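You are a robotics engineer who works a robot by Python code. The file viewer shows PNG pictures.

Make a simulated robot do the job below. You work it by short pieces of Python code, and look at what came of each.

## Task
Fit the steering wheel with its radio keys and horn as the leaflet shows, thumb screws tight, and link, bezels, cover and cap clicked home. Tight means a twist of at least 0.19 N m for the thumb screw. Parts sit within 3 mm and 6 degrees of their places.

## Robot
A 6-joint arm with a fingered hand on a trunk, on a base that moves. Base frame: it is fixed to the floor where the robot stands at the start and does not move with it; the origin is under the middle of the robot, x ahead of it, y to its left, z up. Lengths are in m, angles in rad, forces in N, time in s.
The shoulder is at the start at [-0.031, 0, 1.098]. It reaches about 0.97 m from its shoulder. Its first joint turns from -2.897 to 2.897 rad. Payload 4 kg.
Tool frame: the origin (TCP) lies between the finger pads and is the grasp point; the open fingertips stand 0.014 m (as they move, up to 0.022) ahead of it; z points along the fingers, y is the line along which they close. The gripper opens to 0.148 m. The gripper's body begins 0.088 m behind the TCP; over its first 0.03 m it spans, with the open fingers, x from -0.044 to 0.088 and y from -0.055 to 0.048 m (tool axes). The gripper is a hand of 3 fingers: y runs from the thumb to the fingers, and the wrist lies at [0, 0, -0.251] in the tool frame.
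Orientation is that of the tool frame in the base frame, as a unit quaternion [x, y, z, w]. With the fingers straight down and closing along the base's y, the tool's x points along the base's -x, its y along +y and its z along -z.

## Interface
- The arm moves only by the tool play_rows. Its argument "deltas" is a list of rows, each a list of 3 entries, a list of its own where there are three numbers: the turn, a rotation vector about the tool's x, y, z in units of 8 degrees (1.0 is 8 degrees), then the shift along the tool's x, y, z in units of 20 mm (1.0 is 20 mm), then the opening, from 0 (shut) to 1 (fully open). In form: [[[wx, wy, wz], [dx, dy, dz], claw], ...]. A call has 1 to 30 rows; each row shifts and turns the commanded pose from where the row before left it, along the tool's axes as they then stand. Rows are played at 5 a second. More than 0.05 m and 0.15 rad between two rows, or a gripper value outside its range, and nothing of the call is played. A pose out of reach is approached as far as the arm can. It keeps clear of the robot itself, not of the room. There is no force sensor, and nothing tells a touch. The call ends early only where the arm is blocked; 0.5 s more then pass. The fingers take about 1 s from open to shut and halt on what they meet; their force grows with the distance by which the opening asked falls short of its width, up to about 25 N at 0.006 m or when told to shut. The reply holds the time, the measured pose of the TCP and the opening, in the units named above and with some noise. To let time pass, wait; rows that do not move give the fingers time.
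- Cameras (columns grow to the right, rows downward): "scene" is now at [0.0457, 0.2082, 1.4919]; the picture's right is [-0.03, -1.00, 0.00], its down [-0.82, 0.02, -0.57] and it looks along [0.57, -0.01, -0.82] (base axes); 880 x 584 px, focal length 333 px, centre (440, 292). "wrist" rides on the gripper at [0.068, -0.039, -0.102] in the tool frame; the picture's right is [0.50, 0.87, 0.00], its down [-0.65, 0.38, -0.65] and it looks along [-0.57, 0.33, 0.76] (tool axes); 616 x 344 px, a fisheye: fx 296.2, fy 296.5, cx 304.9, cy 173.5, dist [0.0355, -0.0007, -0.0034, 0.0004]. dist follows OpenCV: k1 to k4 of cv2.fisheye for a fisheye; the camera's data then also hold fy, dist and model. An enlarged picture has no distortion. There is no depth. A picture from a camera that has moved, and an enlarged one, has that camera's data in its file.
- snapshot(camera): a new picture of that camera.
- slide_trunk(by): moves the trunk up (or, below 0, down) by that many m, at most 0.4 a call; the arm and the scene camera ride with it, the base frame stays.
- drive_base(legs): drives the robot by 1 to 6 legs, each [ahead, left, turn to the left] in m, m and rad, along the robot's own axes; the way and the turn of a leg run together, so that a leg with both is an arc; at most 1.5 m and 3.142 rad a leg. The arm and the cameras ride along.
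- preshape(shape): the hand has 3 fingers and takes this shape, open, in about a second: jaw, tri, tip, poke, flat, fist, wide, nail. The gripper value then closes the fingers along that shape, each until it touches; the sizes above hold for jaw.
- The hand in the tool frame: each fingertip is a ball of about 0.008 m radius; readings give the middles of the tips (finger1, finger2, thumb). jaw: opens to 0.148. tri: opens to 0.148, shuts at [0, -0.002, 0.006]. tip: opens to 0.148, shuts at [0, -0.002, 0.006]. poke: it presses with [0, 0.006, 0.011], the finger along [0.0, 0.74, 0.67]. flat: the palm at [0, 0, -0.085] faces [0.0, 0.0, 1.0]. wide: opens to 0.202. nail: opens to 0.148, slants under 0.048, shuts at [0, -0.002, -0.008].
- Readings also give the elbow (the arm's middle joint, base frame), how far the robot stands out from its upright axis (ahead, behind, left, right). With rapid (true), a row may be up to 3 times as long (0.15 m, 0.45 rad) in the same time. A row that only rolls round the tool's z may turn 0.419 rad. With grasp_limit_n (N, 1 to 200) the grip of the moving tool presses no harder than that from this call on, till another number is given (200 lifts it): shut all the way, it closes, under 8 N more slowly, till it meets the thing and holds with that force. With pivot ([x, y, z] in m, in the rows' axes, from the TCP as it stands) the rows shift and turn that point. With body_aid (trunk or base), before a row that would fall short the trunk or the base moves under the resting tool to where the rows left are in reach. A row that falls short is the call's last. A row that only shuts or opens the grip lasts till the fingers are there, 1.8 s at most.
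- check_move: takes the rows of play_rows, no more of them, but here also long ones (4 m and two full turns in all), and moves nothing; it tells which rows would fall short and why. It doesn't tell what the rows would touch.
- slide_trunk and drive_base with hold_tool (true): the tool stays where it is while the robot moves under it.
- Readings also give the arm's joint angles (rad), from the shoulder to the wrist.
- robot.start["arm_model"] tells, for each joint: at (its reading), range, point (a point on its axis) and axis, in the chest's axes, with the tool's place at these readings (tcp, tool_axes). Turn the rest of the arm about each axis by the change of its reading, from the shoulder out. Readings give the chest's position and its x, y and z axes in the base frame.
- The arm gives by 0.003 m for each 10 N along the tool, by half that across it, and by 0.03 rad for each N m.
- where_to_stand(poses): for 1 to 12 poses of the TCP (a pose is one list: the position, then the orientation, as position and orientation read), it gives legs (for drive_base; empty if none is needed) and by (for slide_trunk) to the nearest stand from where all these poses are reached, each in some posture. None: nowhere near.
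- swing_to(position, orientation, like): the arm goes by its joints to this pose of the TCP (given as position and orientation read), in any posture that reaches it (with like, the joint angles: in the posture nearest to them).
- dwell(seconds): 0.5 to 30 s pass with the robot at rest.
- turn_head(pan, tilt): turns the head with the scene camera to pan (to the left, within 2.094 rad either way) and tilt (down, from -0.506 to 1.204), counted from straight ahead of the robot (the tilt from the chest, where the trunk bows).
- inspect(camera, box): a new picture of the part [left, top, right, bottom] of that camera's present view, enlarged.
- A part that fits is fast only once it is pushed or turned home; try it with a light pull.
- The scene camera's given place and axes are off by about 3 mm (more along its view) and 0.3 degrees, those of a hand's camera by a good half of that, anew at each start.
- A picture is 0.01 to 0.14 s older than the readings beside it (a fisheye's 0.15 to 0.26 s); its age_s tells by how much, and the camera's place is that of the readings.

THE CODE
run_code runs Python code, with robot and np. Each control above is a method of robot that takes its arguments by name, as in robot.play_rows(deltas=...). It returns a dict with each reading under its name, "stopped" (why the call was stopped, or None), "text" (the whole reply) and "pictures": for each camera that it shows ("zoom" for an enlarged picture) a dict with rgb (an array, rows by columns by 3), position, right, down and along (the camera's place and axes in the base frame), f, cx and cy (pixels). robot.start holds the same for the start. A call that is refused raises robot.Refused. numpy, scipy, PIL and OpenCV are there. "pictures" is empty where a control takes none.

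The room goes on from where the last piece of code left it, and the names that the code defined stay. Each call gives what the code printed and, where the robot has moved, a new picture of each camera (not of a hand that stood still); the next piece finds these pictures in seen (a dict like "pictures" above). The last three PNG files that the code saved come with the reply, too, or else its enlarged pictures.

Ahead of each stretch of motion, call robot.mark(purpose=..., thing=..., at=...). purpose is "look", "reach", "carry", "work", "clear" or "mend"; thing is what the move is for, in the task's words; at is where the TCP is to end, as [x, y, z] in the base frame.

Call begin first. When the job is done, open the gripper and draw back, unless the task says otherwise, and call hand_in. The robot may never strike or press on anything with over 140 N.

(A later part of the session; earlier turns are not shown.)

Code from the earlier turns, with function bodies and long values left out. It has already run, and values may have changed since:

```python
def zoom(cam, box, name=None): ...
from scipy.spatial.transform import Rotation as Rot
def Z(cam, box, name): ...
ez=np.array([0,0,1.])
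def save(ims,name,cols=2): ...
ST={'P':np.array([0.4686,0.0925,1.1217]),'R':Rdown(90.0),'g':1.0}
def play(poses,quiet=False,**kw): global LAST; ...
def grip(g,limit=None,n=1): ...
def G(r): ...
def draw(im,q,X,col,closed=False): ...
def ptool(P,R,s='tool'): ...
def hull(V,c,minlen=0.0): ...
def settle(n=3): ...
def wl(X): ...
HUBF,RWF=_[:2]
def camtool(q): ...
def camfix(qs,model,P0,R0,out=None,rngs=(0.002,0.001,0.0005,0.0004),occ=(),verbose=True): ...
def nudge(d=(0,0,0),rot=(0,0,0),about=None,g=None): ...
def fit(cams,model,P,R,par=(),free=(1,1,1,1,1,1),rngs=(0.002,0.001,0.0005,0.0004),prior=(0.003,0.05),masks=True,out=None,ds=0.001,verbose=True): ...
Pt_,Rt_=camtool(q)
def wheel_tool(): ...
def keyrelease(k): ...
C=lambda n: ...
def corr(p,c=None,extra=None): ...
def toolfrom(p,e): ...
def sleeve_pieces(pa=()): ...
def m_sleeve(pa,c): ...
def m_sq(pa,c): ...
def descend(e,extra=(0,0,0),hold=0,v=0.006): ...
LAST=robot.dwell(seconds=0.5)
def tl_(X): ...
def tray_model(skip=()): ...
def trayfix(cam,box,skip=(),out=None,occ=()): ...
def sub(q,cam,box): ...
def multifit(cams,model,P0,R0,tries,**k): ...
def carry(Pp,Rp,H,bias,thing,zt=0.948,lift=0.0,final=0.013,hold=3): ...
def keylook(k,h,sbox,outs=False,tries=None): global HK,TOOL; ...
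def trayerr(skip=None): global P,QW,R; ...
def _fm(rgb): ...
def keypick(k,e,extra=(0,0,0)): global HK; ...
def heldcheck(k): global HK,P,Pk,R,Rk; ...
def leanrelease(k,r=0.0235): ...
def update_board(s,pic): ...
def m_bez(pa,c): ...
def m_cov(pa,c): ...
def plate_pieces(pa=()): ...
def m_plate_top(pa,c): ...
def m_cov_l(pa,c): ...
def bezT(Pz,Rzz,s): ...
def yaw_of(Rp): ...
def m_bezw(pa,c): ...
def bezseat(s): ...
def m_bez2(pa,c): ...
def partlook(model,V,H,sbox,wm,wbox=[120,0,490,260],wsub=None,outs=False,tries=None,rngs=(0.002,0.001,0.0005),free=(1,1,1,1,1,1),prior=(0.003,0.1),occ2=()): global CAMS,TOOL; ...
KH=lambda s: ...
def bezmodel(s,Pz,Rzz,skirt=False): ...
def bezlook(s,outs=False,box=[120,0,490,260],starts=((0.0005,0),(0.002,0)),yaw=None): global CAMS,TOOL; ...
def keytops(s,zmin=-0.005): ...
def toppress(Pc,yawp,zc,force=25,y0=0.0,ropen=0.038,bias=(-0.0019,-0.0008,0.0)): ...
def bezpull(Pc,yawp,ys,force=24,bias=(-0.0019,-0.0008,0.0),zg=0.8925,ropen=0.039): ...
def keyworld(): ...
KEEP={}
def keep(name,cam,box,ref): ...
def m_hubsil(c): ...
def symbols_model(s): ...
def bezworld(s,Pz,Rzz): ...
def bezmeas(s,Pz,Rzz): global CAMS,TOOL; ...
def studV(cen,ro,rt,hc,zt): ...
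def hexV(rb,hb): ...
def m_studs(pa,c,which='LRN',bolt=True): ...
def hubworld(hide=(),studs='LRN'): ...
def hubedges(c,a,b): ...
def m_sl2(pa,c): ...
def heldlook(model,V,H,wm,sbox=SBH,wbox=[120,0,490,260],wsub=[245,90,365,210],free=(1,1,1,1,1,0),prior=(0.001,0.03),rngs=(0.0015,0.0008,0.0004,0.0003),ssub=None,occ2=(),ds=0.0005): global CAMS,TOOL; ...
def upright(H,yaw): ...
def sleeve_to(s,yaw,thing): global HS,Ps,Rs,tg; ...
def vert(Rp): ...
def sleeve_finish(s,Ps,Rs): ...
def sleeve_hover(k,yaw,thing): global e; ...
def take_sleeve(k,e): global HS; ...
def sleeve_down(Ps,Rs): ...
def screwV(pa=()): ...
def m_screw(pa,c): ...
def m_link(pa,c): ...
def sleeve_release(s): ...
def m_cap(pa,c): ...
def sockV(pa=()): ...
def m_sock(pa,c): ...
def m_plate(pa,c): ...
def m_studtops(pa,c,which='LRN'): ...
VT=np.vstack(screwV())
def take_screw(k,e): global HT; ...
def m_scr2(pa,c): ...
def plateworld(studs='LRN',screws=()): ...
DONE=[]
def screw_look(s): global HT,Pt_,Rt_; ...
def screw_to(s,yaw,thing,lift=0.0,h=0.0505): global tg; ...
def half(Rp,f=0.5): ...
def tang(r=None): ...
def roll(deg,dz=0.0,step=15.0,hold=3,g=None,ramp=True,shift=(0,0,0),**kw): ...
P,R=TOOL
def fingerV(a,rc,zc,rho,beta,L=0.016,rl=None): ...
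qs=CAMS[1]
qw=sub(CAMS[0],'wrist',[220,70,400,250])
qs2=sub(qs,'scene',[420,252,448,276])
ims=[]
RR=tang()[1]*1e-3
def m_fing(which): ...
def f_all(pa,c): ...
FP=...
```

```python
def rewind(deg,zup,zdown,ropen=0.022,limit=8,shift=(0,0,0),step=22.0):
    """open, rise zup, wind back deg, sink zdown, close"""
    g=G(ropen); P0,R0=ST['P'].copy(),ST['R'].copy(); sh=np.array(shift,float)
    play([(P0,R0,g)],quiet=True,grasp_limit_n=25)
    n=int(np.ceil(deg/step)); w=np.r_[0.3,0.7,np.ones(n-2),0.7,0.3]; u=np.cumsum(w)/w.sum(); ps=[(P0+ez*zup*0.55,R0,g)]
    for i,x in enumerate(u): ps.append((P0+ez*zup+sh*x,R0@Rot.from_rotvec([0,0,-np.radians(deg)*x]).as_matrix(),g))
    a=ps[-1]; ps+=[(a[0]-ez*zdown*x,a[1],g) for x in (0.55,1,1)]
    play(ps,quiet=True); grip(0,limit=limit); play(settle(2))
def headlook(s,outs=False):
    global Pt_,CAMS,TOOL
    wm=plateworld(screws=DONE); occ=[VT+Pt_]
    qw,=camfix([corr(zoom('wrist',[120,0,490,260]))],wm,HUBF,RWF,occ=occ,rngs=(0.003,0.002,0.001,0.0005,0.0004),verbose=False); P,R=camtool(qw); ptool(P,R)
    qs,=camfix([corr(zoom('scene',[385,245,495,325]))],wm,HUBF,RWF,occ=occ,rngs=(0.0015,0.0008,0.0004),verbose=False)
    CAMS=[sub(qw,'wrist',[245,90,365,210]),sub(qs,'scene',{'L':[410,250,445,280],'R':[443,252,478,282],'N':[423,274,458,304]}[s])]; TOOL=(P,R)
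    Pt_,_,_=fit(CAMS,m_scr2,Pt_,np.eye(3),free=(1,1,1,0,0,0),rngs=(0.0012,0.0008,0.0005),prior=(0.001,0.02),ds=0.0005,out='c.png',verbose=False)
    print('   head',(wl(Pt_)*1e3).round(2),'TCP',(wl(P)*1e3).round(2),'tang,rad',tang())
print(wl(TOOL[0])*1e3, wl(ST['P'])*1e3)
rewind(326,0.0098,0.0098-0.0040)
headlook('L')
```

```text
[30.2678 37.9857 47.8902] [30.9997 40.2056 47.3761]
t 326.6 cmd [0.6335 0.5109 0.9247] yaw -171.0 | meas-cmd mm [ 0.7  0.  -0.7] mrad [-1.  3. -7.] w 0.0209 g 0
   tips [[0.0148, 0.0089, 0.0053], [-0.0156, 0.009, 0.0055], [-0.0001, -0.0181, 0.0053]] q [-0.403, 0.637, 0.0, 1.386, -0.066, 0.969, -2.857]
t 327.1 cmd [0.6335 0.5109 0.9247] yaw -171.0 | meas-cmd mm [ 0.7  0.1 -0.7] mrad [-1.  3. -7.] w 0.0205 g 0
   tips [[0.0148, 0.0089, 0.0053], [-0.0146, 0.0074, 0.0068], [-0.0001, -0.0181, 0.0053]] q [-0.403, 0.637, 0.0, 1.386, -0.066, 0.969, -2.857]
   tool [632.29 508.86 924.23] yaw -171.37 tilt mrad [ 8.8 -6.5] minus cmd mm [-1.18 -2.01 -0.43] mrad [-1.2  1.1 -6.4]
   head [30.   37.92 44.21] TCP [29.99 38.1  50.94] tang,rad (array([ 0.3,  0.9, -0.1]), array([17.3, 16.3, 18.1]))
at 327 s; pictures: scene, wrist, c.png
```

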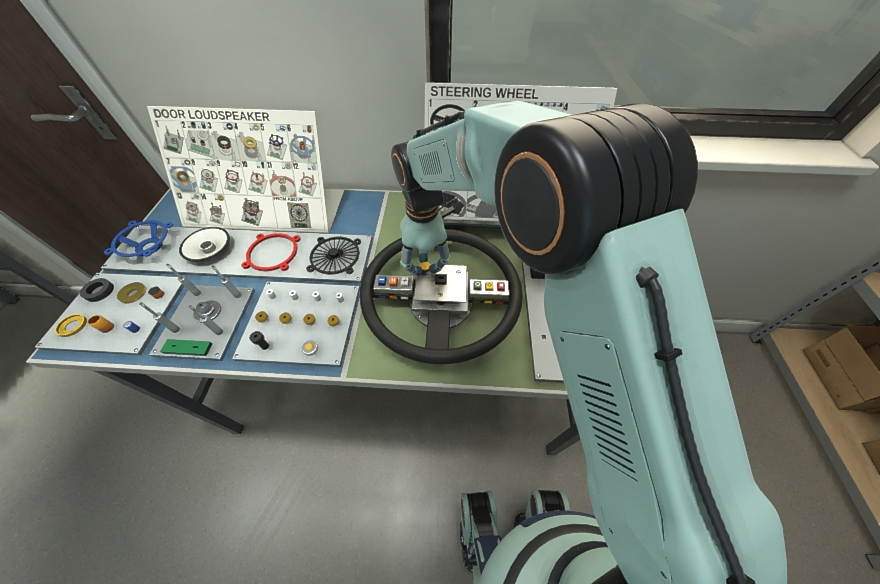

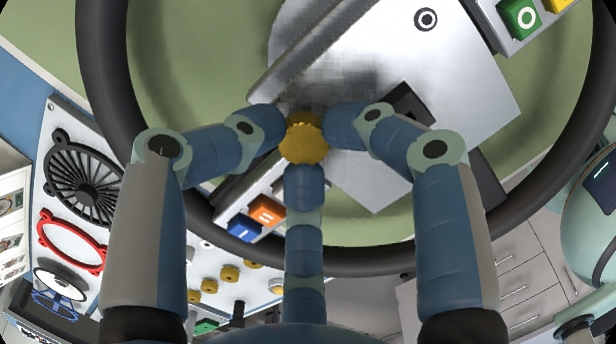

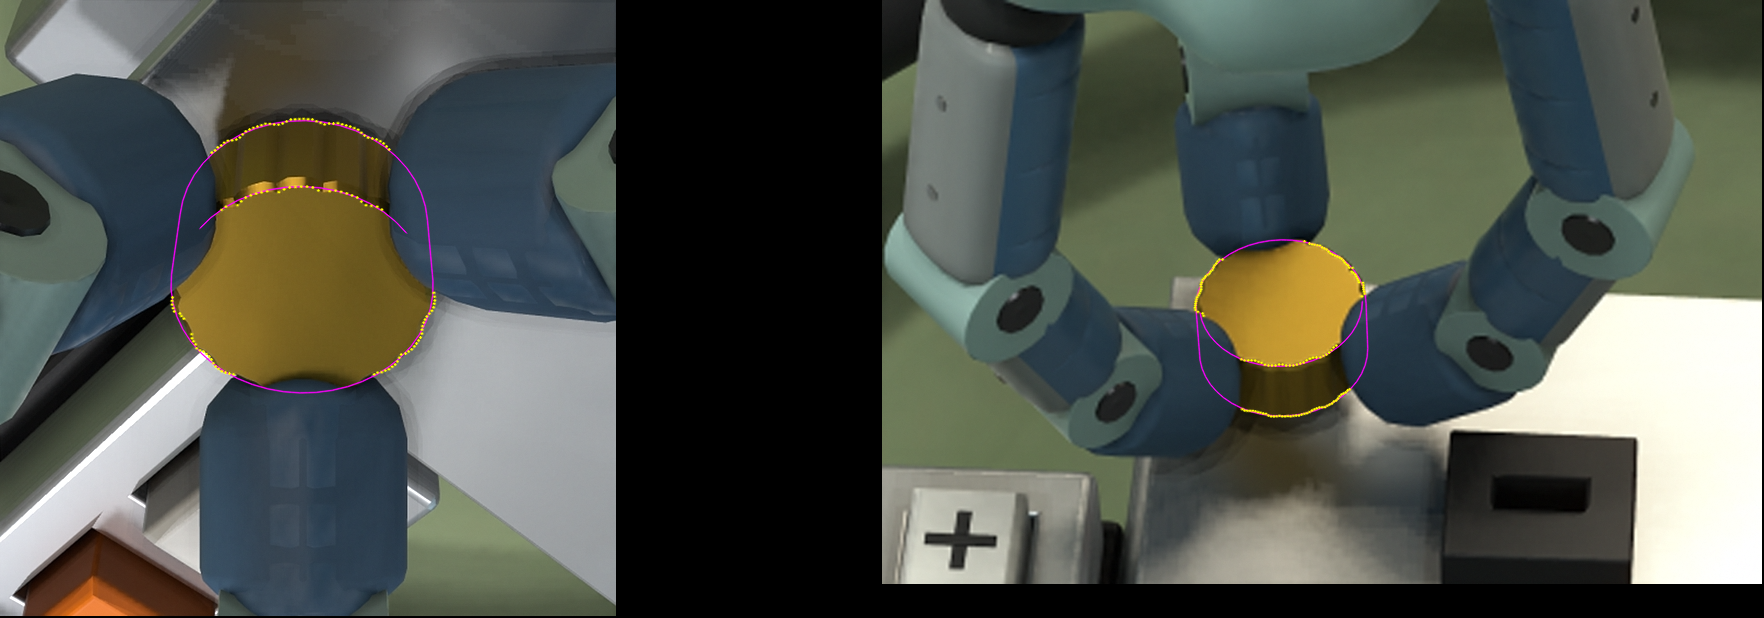

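```python
play([nudge((0,0,0.0008))],quiet=True)
roll(326,0.0,step=20)
headlook('L')
```

```text
t 332.3 cmd [0.6335 0.5109 0.9255] yaw -137.0 | meas-cmd mm [ 0.7 -0.3 -1.1] mrad [-2. -0. -3.] w 0.0198 g 0
   tips [[0.0148, 0.0089, 0.0053], [-0.0149, 0.0075, 0.0066], [-0.0002, -0.0177, 0.0066]] q [-0.403, 0.634, 0.0, 1.391, -0.07, 0.963, 2.833]
   tool [632.83 508.59 924.78] yaw -137.14 tilt mrad [10.4 -6. ] minus cmd mm [-0.64 -2.28 -0.69] mrad [ 0.3  1.6 -2.5]
   head [30.23 37.94 43.25] TCP [30.55 37.88 51.49] tang,rad (array([ 0.3,  1. , -0.2]), array([17.3, 16.7, 17.7]))
at 332 s; pictures: scene, wrist, c.png
```

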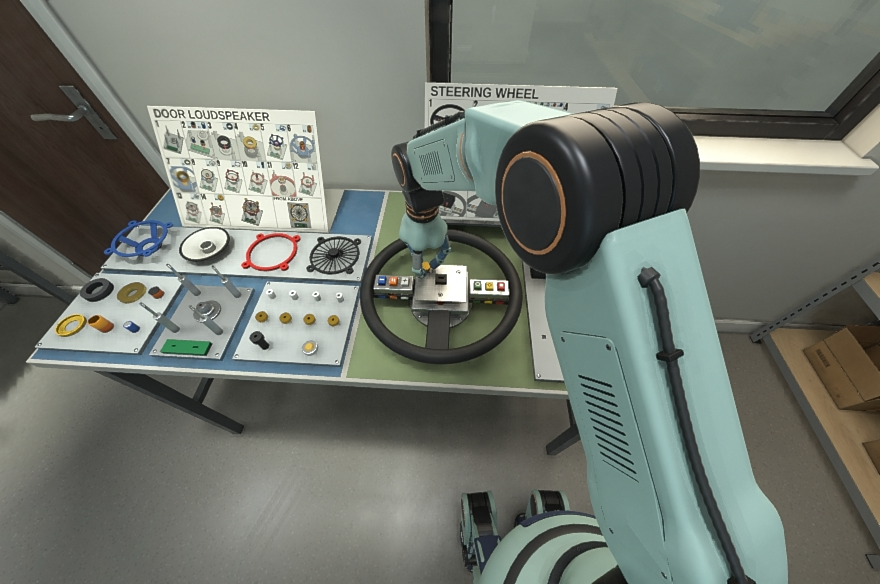

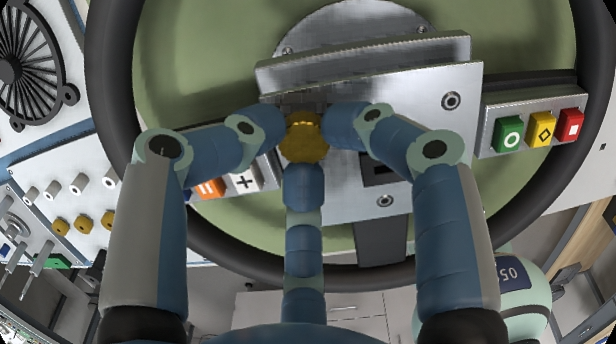

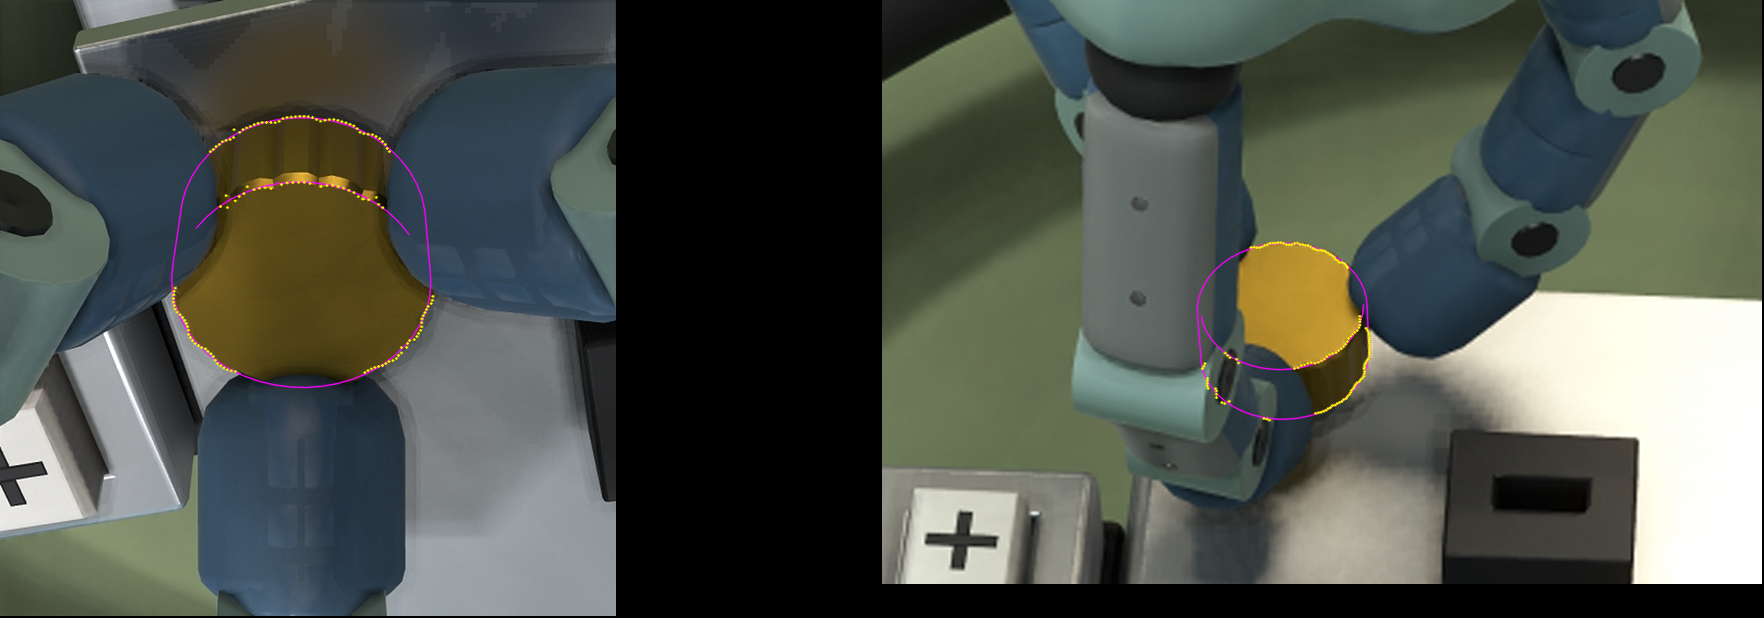

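```python
rewind(326,0.0057,0.0057)
roll(326,0.0,step=20)
headlook('L')
```

```text
t 339.4 cmd [0.6335 0.5109 0.9255] yaw -171.0 | meas-cmd mm [ 1.2 -1.6 -1. ] mrad [ 2.  3. -4.] w 0.0206 g 0
   tips [[0.0155, 0.0091, 0.0053], [-0.0152, 0.0081, 0.005], [0.0003, -0.0177, 0.0047]] q [-0.4, 0.635, 0.0, 1.388, -0.059, 0.969, -2.864]
t 339.9 cmd [0.6335 0.5109 0.9255] yaw -171.0 | meas-cmd mm [ 1.2 -1.6 -0.9] mrad [ 2.  3. -4.] w 0.0206 g 0
   tips [[0.0155, 0.0091, 0.0053], [-0.0152, 0.0081, 0.005], [0.0003, -0.0177, 0.0047]] q [-0.4, 0.635, 0.0, 1.388, -0.059, 0.969, -2.864]
t 344.2 cmd [0.6335 0.5109 0.9255] yaw -137.0 | meas-cmd mm [ 0.8 -2.  -1.2] mrad [ 0.  1. -8.] w 0.0204 g 0
   tips [[0.0149, 0.0077, 0.0057], [-0.0146, 0.008, 0.006], [0.0003, -0.0177, 0.0047]] q [-0.401, 0.634, 0.0, 1.393, -0.065, 0.963, 2.831]
   tool [632.2  508.53 924.9 ] yaw -137.37 tilt mrad [11.6 -7. ] minus cmd mm [-1.27 -2.34 -0.57] mrad [ 1.6  0.7 -6.4]
   head [30.11 38.   42.71] TCP [29.93 37.77 51.61] tang,rad (array([-0.8,  0.4,  0.3]), array([16.8, 16.6, 17.7]))
at 344 s; pictures: scene, wrist, c.png
```

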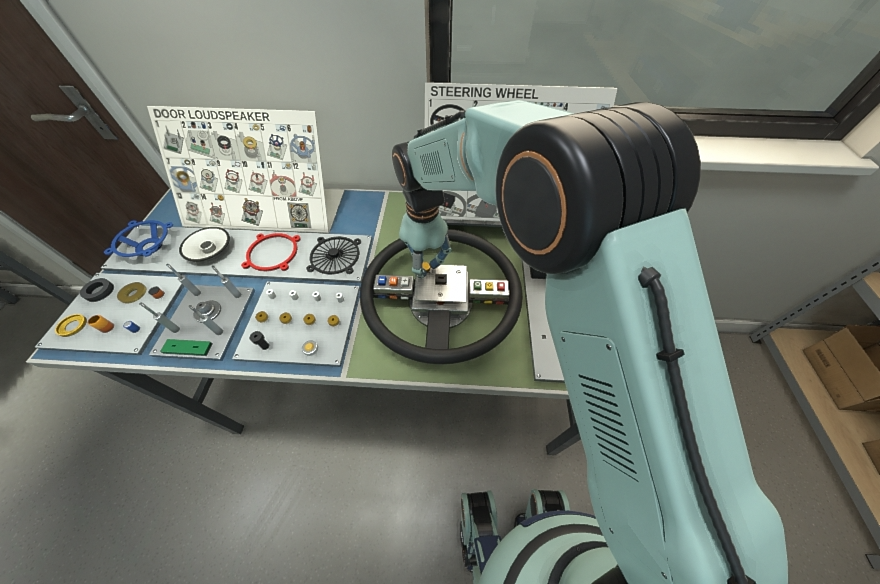

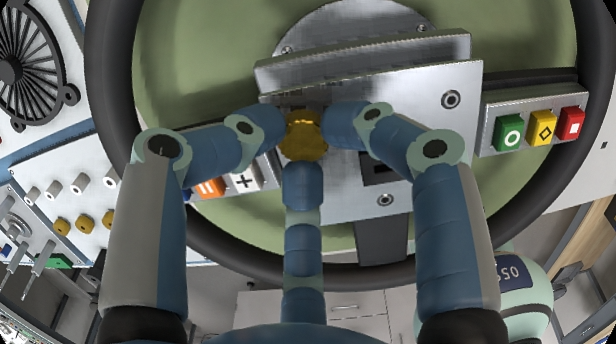

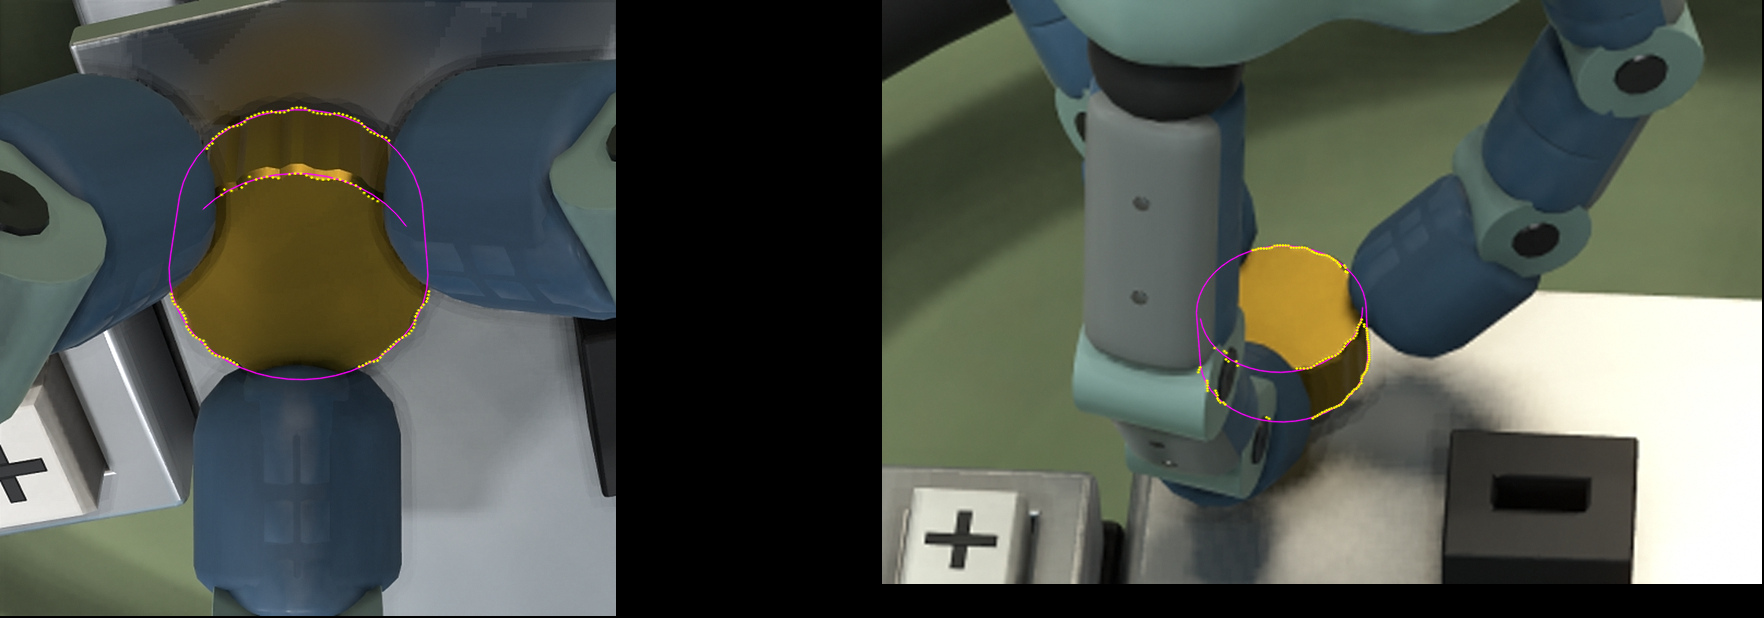

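```python
def stroke(pieces,thr=-1.0,step=20):
    done=0
    for i,d in enumerate(pieces):
        roll(d,0.0,step=step,hold=0,ramp=False,quiet=True); done+=d; t,r=tang(); print(done,t,r,'z',round((LAST['position'][2]-ST['P'][2])*1e3,1))
        if t.mean()<thr: break
    play(settle(2)); return done
rewind(326,0.0057,0.0057)
dn=stroke([120,80,60,66])
headlook('L')
```

```text
t 350.4 cmd [0.6335 0.5109 0.9255] yaw -171.0 | meas-cmd mm [ 0.1 -1.6 -0.2] mrad [ -1.   3. -10.] w 0.0203 g 0
   tips [[0.0139, 0.0089, 0.0057], [-0.0152, 0.0093, 0.0054], [-0.0003, -0.0182, 0.0059]] q [-0.403, 0.634, 0.0, 1.388, -0.066, 0.97, -2.854]
t 351.2 cmd [0.6335 0.5109 0.9255] yaw -171.0 | meas-cmd mm [ 0.2 -1.7 -0.4] mrad [ -1.   3. -10.] w 0.021 g 0
   tips [[0.0139, 0.0089, 0.0057], [-0.0158, 0.0079, 0.0055], [0.0, -0.0181, 0.0051]] q [-0.403, 0.635, 0.0, 1.388, -0.066, 0.969, -2.854]
120 [-0.  -0.2  0.8] [16.8 16.7 16.8] z -0.5
200 [ 0.4 -0.2  0.8] [17.7 16.7 16.8] z 0.2
260 [0.4 1.1 0.8] [17.7 16.5 16.8] z 0.9
326 [0.6 1.1 0.8] [16.9 16.5 16.8] z 0.9
t 357.0 cmd [0.6335 0.5109 0.9255] yaw -137.0 | meas-cmd mm [ 0.  -0.7  0.9] mrad [  0.  -3. -11.] w 0.0202 g 0
   tips [[0.0143, 0.009, 0.0066], [-0.0148, 0.0073, 0.0053], [0.0008, -0.0168, 0.0049]] q [-0.401, 0.63, 0.0, 1.395, -0.068, 0.962, 2.838]
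   tool [631.8  508.1  926.62] yaw -137.55 tilt mrad [ 10.2 -15.2] minus cmd mm [-1.67 -2.77  1.15] mrad [ 0.2 -7.5 -9.7]
   head [29.81 38.02 42.27] TCP [29.57 37.3  53.33] tang,rad (array([0.6, 1.1, 0.8]), array([16.9, 16.5, 16.8]))
at 357 s; pictures: scene, wrist, c.png
```

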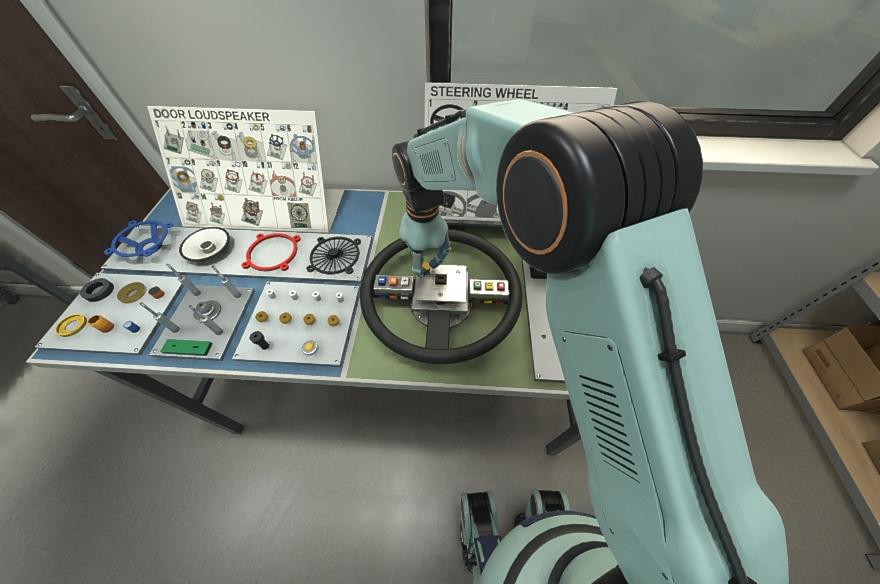

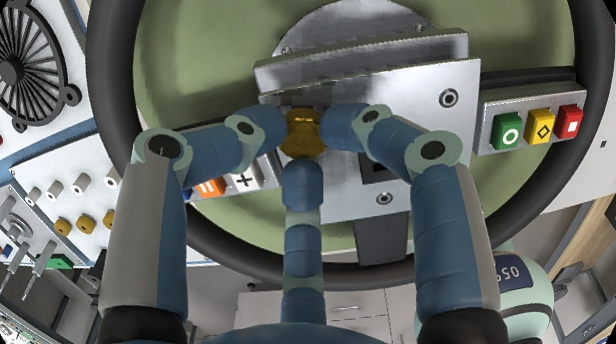

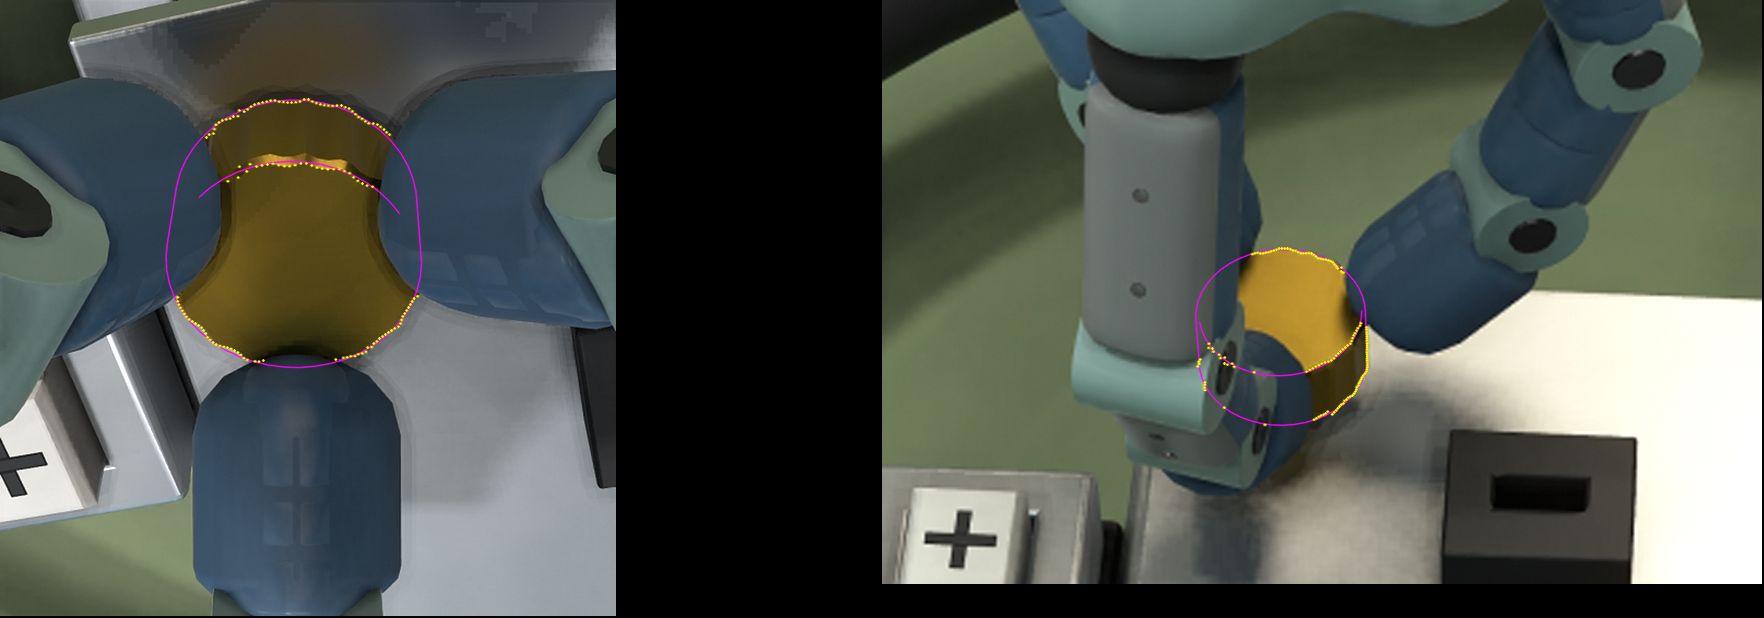

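```python
Z('scene',[385,235,495,325],'a.png'); Z('wrist',[170,30,440,260],'b.png')
print(LAST['text'])
```

```text
time_s: 357.0
position: [0.6335, 0.5102, 0.9264]
orientation: [0.915, -0.404, 0.003, -0.007]
width: 0.0202
shape: jaw
fingertips: [[0.0143, 0.009, 0.0066], [-0.0148, 0.0073, 0.0053], [0.0008, -0.0168, 0.0049]]
joint angles: [-0.401, 0.63, 0.0, 1.395, -0.068, 0.962, 2.838]
elbow: [0.3498, 0.3803, 1.3383]
joints allow a turn about the tool's z of: [0.175, -5.76]
trunk travel left (down, up): [-0.25, 0.067]
robot x, y, heading: [0.1098, 0.2793, -0.003]
stands out: [0.626, 0.293, 0.336, 0.26]
chest position: [0.0503, 0.2797, 1.1033]
chest axes: [[0.988, 0.0, -0.1542], [0.0, 1.0, 0.0001], [0.1542, -0.0001, 0.988]]
head pan, tilt: [-0.026, 0.963]
at 357 s; pictures: a.png.png, b.png.png
```

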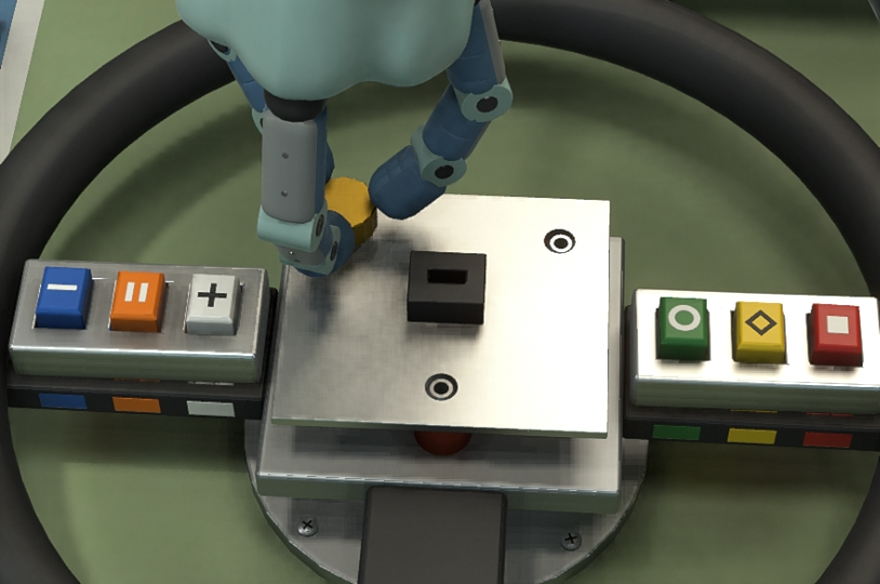

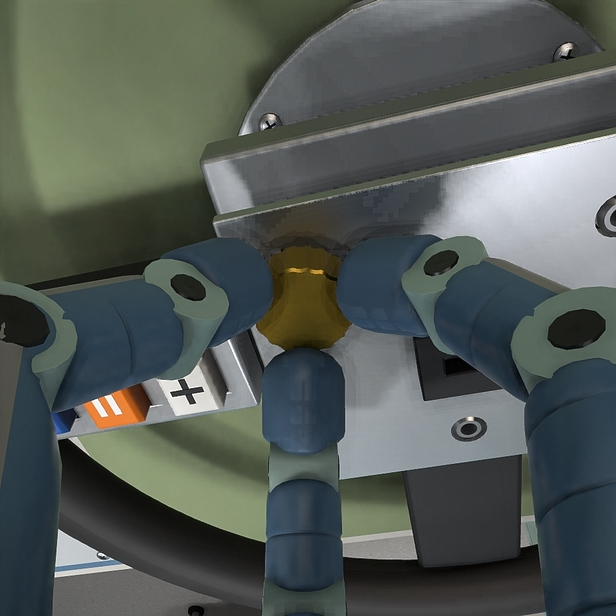

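```python
def lag(r=None):
    r=r or LAST; Rm=Rot.from_quat(r['orientation']).as_matrix()
    return round(float(Rot.from_matrix(Rm@ST['R'].T).as_rotvec()[2]*1e3),1)
def regrip_low(deg,down,ropen=0.0225,limit=15,shift=(0,0,0)):
    g=G(ropen); P0,R0=ST['P'].copy(),ST['R'].copy(); sh=np.array(shift,float)
    play([(P0,R0,g)],quiet=True,grasp_limit_n=25)
    ps=[(P0-ez*down*v+sh*u,R0@Rot.from_rotvec([0,0,-np.radians(deg)*u]).as_matrix(),g) for u,v in ((0.2,0.1),(0.55,0.35),(0.85,0.7),(1,1),(1,1),(1,1))]
    play(ps,quiet=True); print('open lag',lag()); grip(0,limit=limit); play(settle(2)); print('shut lag',lag())
robot.mark(purpose='work',thing='first thumb screw',at=(ST['P']-ez*0.005).tolist())
regrip_low(38,0.0051)
headlook('L')
KEEP['t0']=(Z('scene',[405,245,450,285],'a'),Z('wrist',[245,90,365,210],'b'))
```

```text
open lag -5.0
t 361.2 cmd [0.6335 0.5109 0.9204] yaw -99.0 | meas-cmd mm [-0.2 -1.5 -1.4] mrad [ 4.  5. -9.] w 0.0198 g 0
   tips [[0.0152, 0.0091, 0.0049], [-0.0143, 0.0086, 0.0066], [-0.0002, -0.0168, 0.0061]] q [-0.4, 0.642, 0.0, 1.393, -0.061, 0.956, 2.164]
t 361.7 cmd [0.6335 0.5109 0.9204] yaw -99.0 | meas-cmd mm [-0.2 -1.5 -1.4] mrad [ 4.  5. -9.] w 0.0198 g 0
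   tips [[0.0152, 0.0091, 0.0049], [-0.0143, 0.0086, 0.0066], [-0.0002, -0.0168, 0.0061]] q [-0.4, 0.642, 0.0, 1.393, -0.061, 0.956, 2.164]
shut lag -9.0
   tool [632.39 508.89 920.2 ] yaw -99.53 tilt mrad [15.5 -2. ] minus cmd mm [-1.08 -1.98 -0.17] mrad [ 5.5  5.7 -9.2]
   head [30.06 37.82 41.97] TCP [30.09 38.14 46.9 ] tang,rad (array([ 0.3, -0.3, -0.2]), array([17.7, 16.7, 16.8]))
at 362 s; pictures: scene, wrist, c.png, a.png, b.png
```

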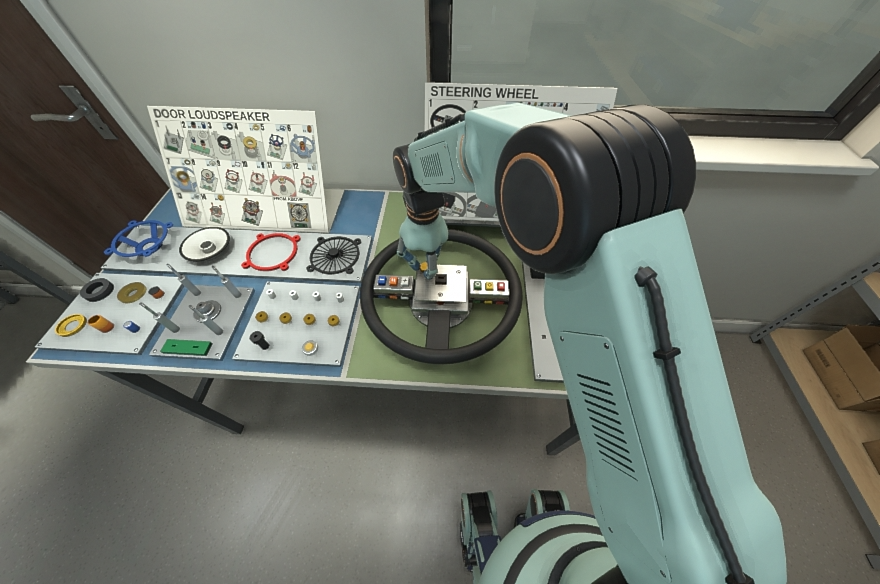

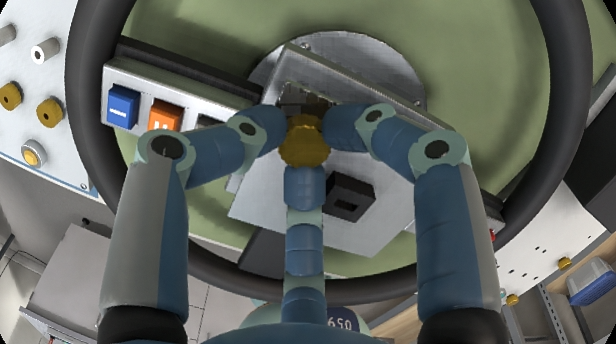

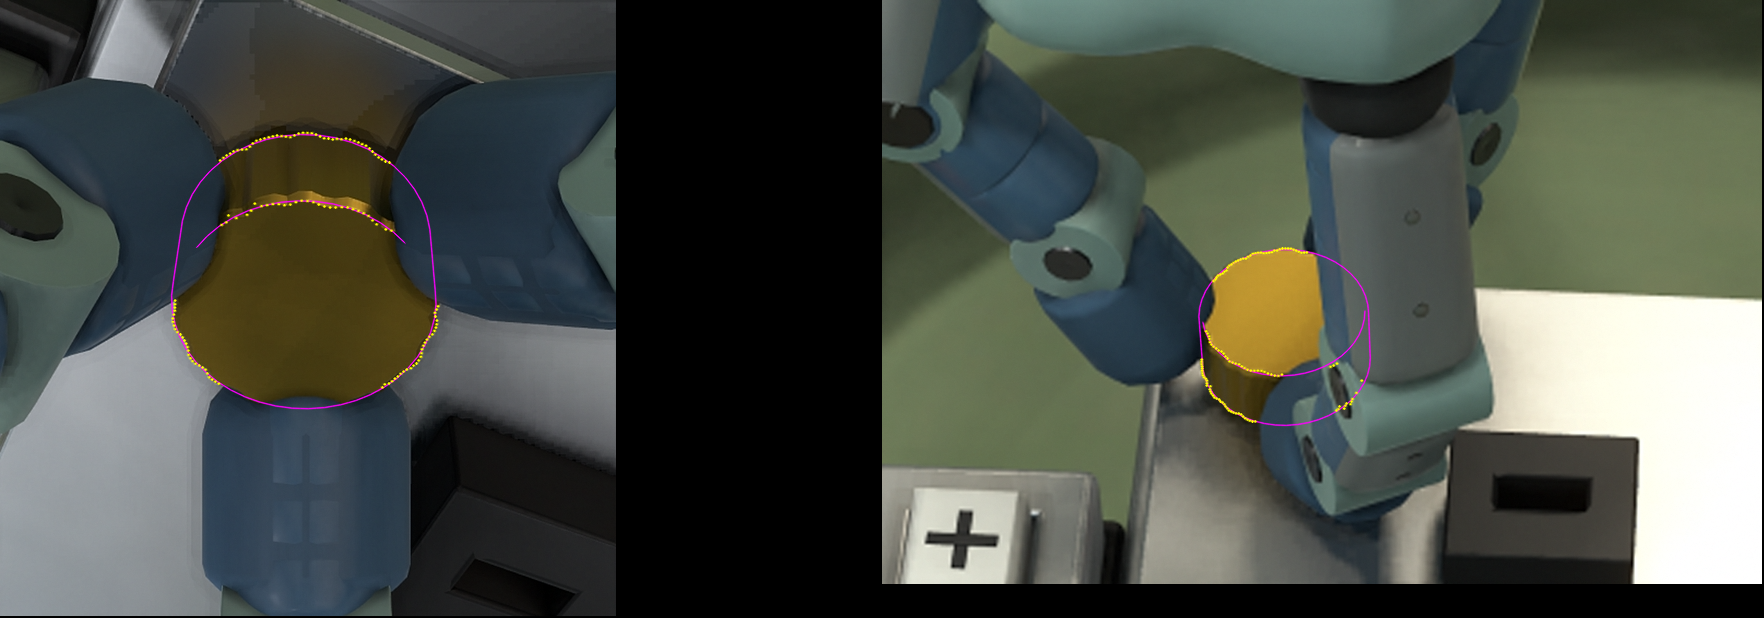

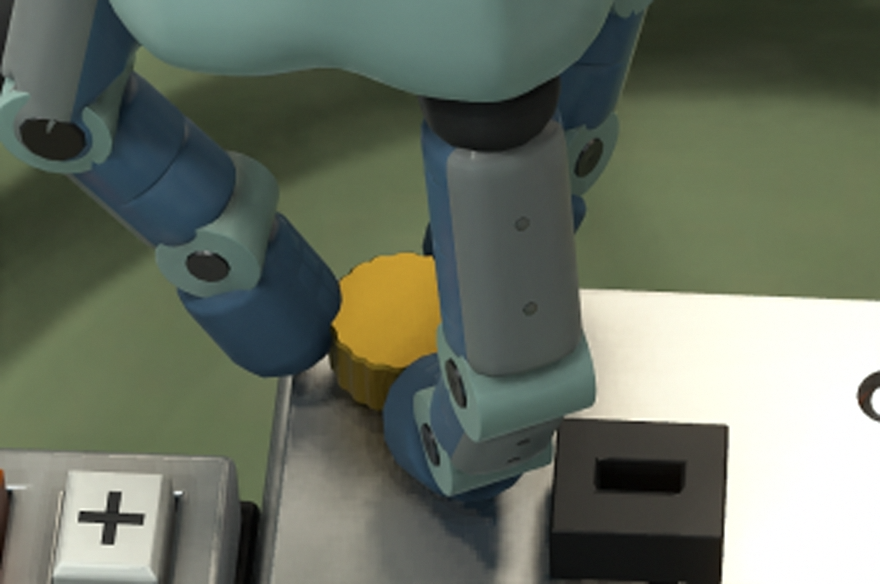

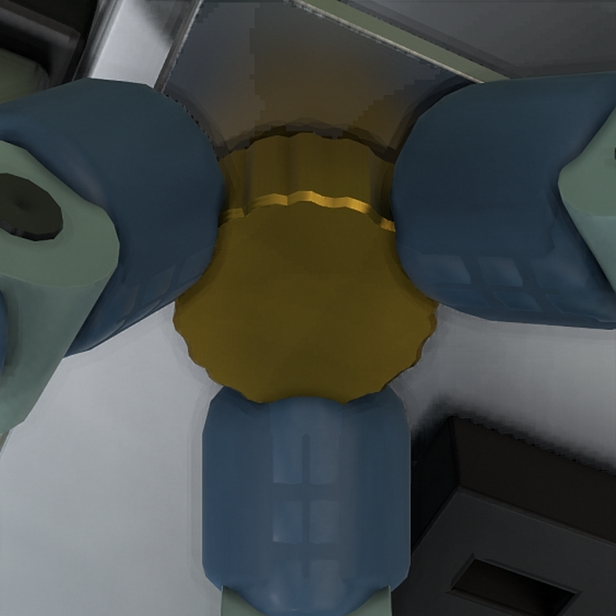

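```python
def tight(pieces):
    q0=LAST['joint angles'][6]; done=0; ims=[zoom('wrist',[255,100,355,200])['rgb']]
    for d in pieces:
        roll(d,0.0,step=10,hold=1,ramp=False,quiet=True); done+=d
        q=LAST['joint angles']; print(done,'q7 lag mrad',round((np.radians(done)-(q[6]-q0))*1e3,1),'lag',lag(),'tang',tang(),'d',((np.array(LAST['position'])-ST['P'])*1e3).round(1),q)
        ims.append(zoom('wrist',[255,100,355,200])['rgb'])
    return ims
ims=tight([8,8])
save(ims,'a.png',3)
```

```text
8 q7 lag mrad 4.6 lag -0.3 tang (array([ 0.3, -0.3, -0.2]), array([17.7, 16.7, 16.8])) d [-0.3 -1.5 -1.4] [-0.4, 0.641, 0.0, 1.395, -0.061, 0.955, 2.299]
16 q7 lag mrad 0.3 lag -5.1 tang (array([ 0.3, -0.3, -0.2]), array([17.7, 16.7, 16.8])) d [-0.2 -1.3 -1.4] [-0.4, 0.641, 0.0, 1.395, -0.061, 0.955, 2.443]
at 363 s; pictures: scene, wrist, a.png
```

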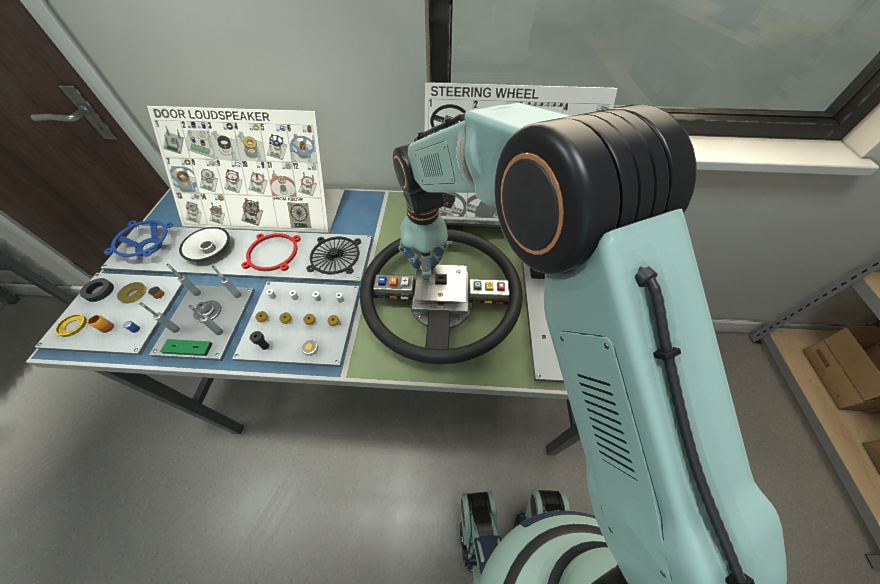

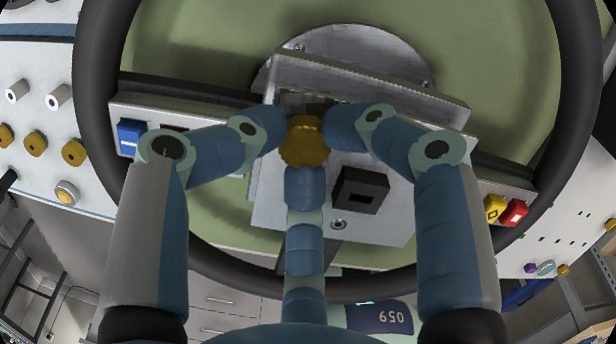

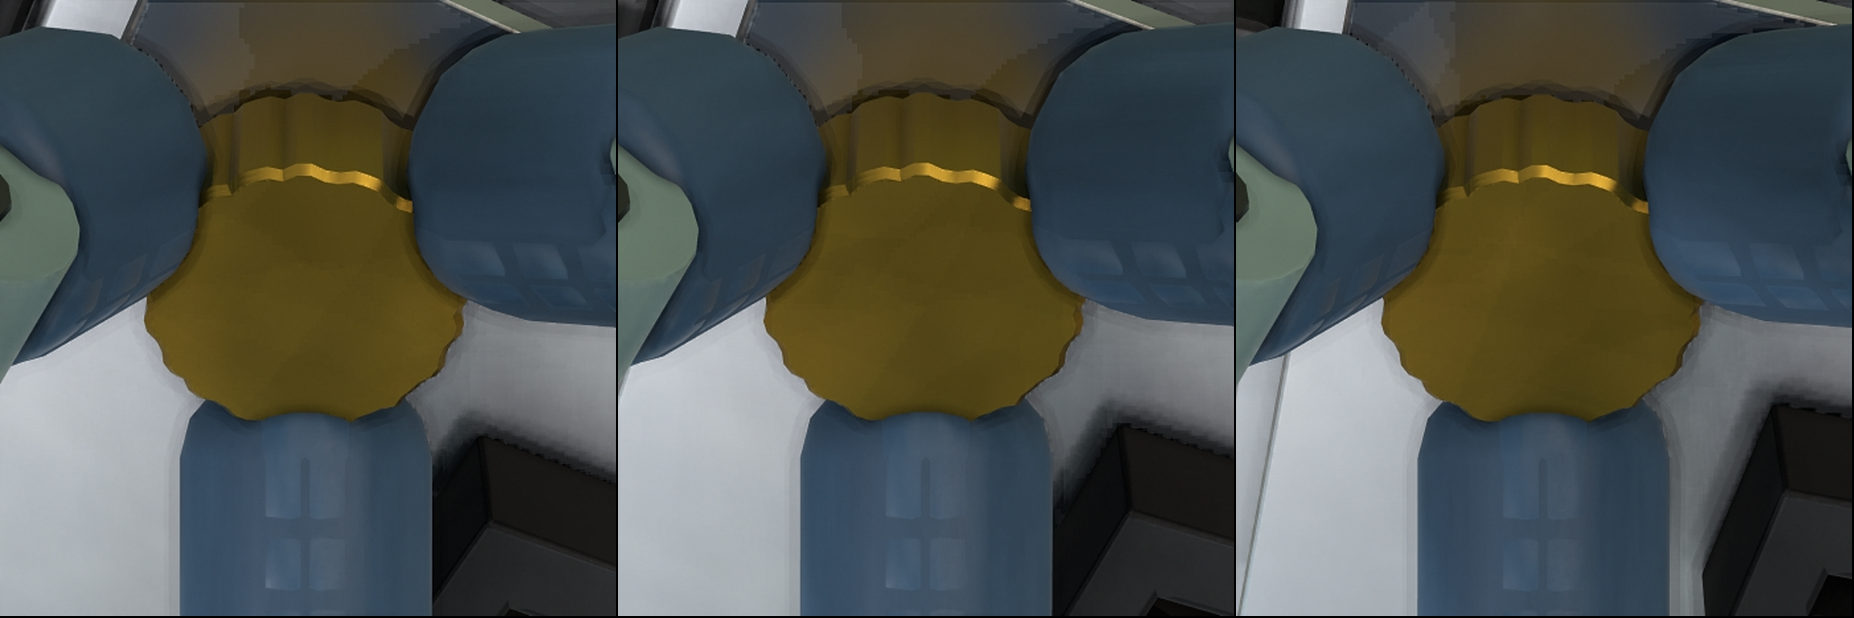

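```python
ims=tight([23])
play(settle(1)); ims.append(zoom('wrist',[255,100,355,200])['rgb'])
save(ims,'a.png',3); headlook('L')
```

```text
23 q7 lag mrad -5.6 lag -9.0 tang (array([ 0.3, -0.3, -0.2]), array([17.7, 16.7, 16.8])) d [-0.2 -1.3 -1.4] [-0.4, 0.637, 0.0, 1.4, -0.063, 0.948, 2.85]
t 364.0 cmd [0.6335 0.5109 0.9204] yaw -138.0 | meas-cmd mm [-0.2 -1.3 -1.4] mrad [ 3. -3. -9.] w 0.0196 g 0
   tips [[0.0152, 0.0091, 0.0049], [-0.0143, 0.0086, 0.0066], [-0.0002, -0.0168, 0.0061]] q [-0.4, 0.637, 0.0, 1.4, -0.063, 0.948, 2.852]
   tool [632.58 508.89 919.96] yaw -138.52 tilt mrad [15.  -8.8] minus cmd mm [-0.89 -1.98 -0.41] mrad [ 5.  -1.1 -9. ]
   head [30.18 38.02 41.8 ] TCP [30.29 38.15 46.67] tang,rad (array([ 0.3, -0.3, -0.2]), array([17.7, 16.7, 16.8]))
at 364 s; pictures: scene, wrist, a.png, c.png
```

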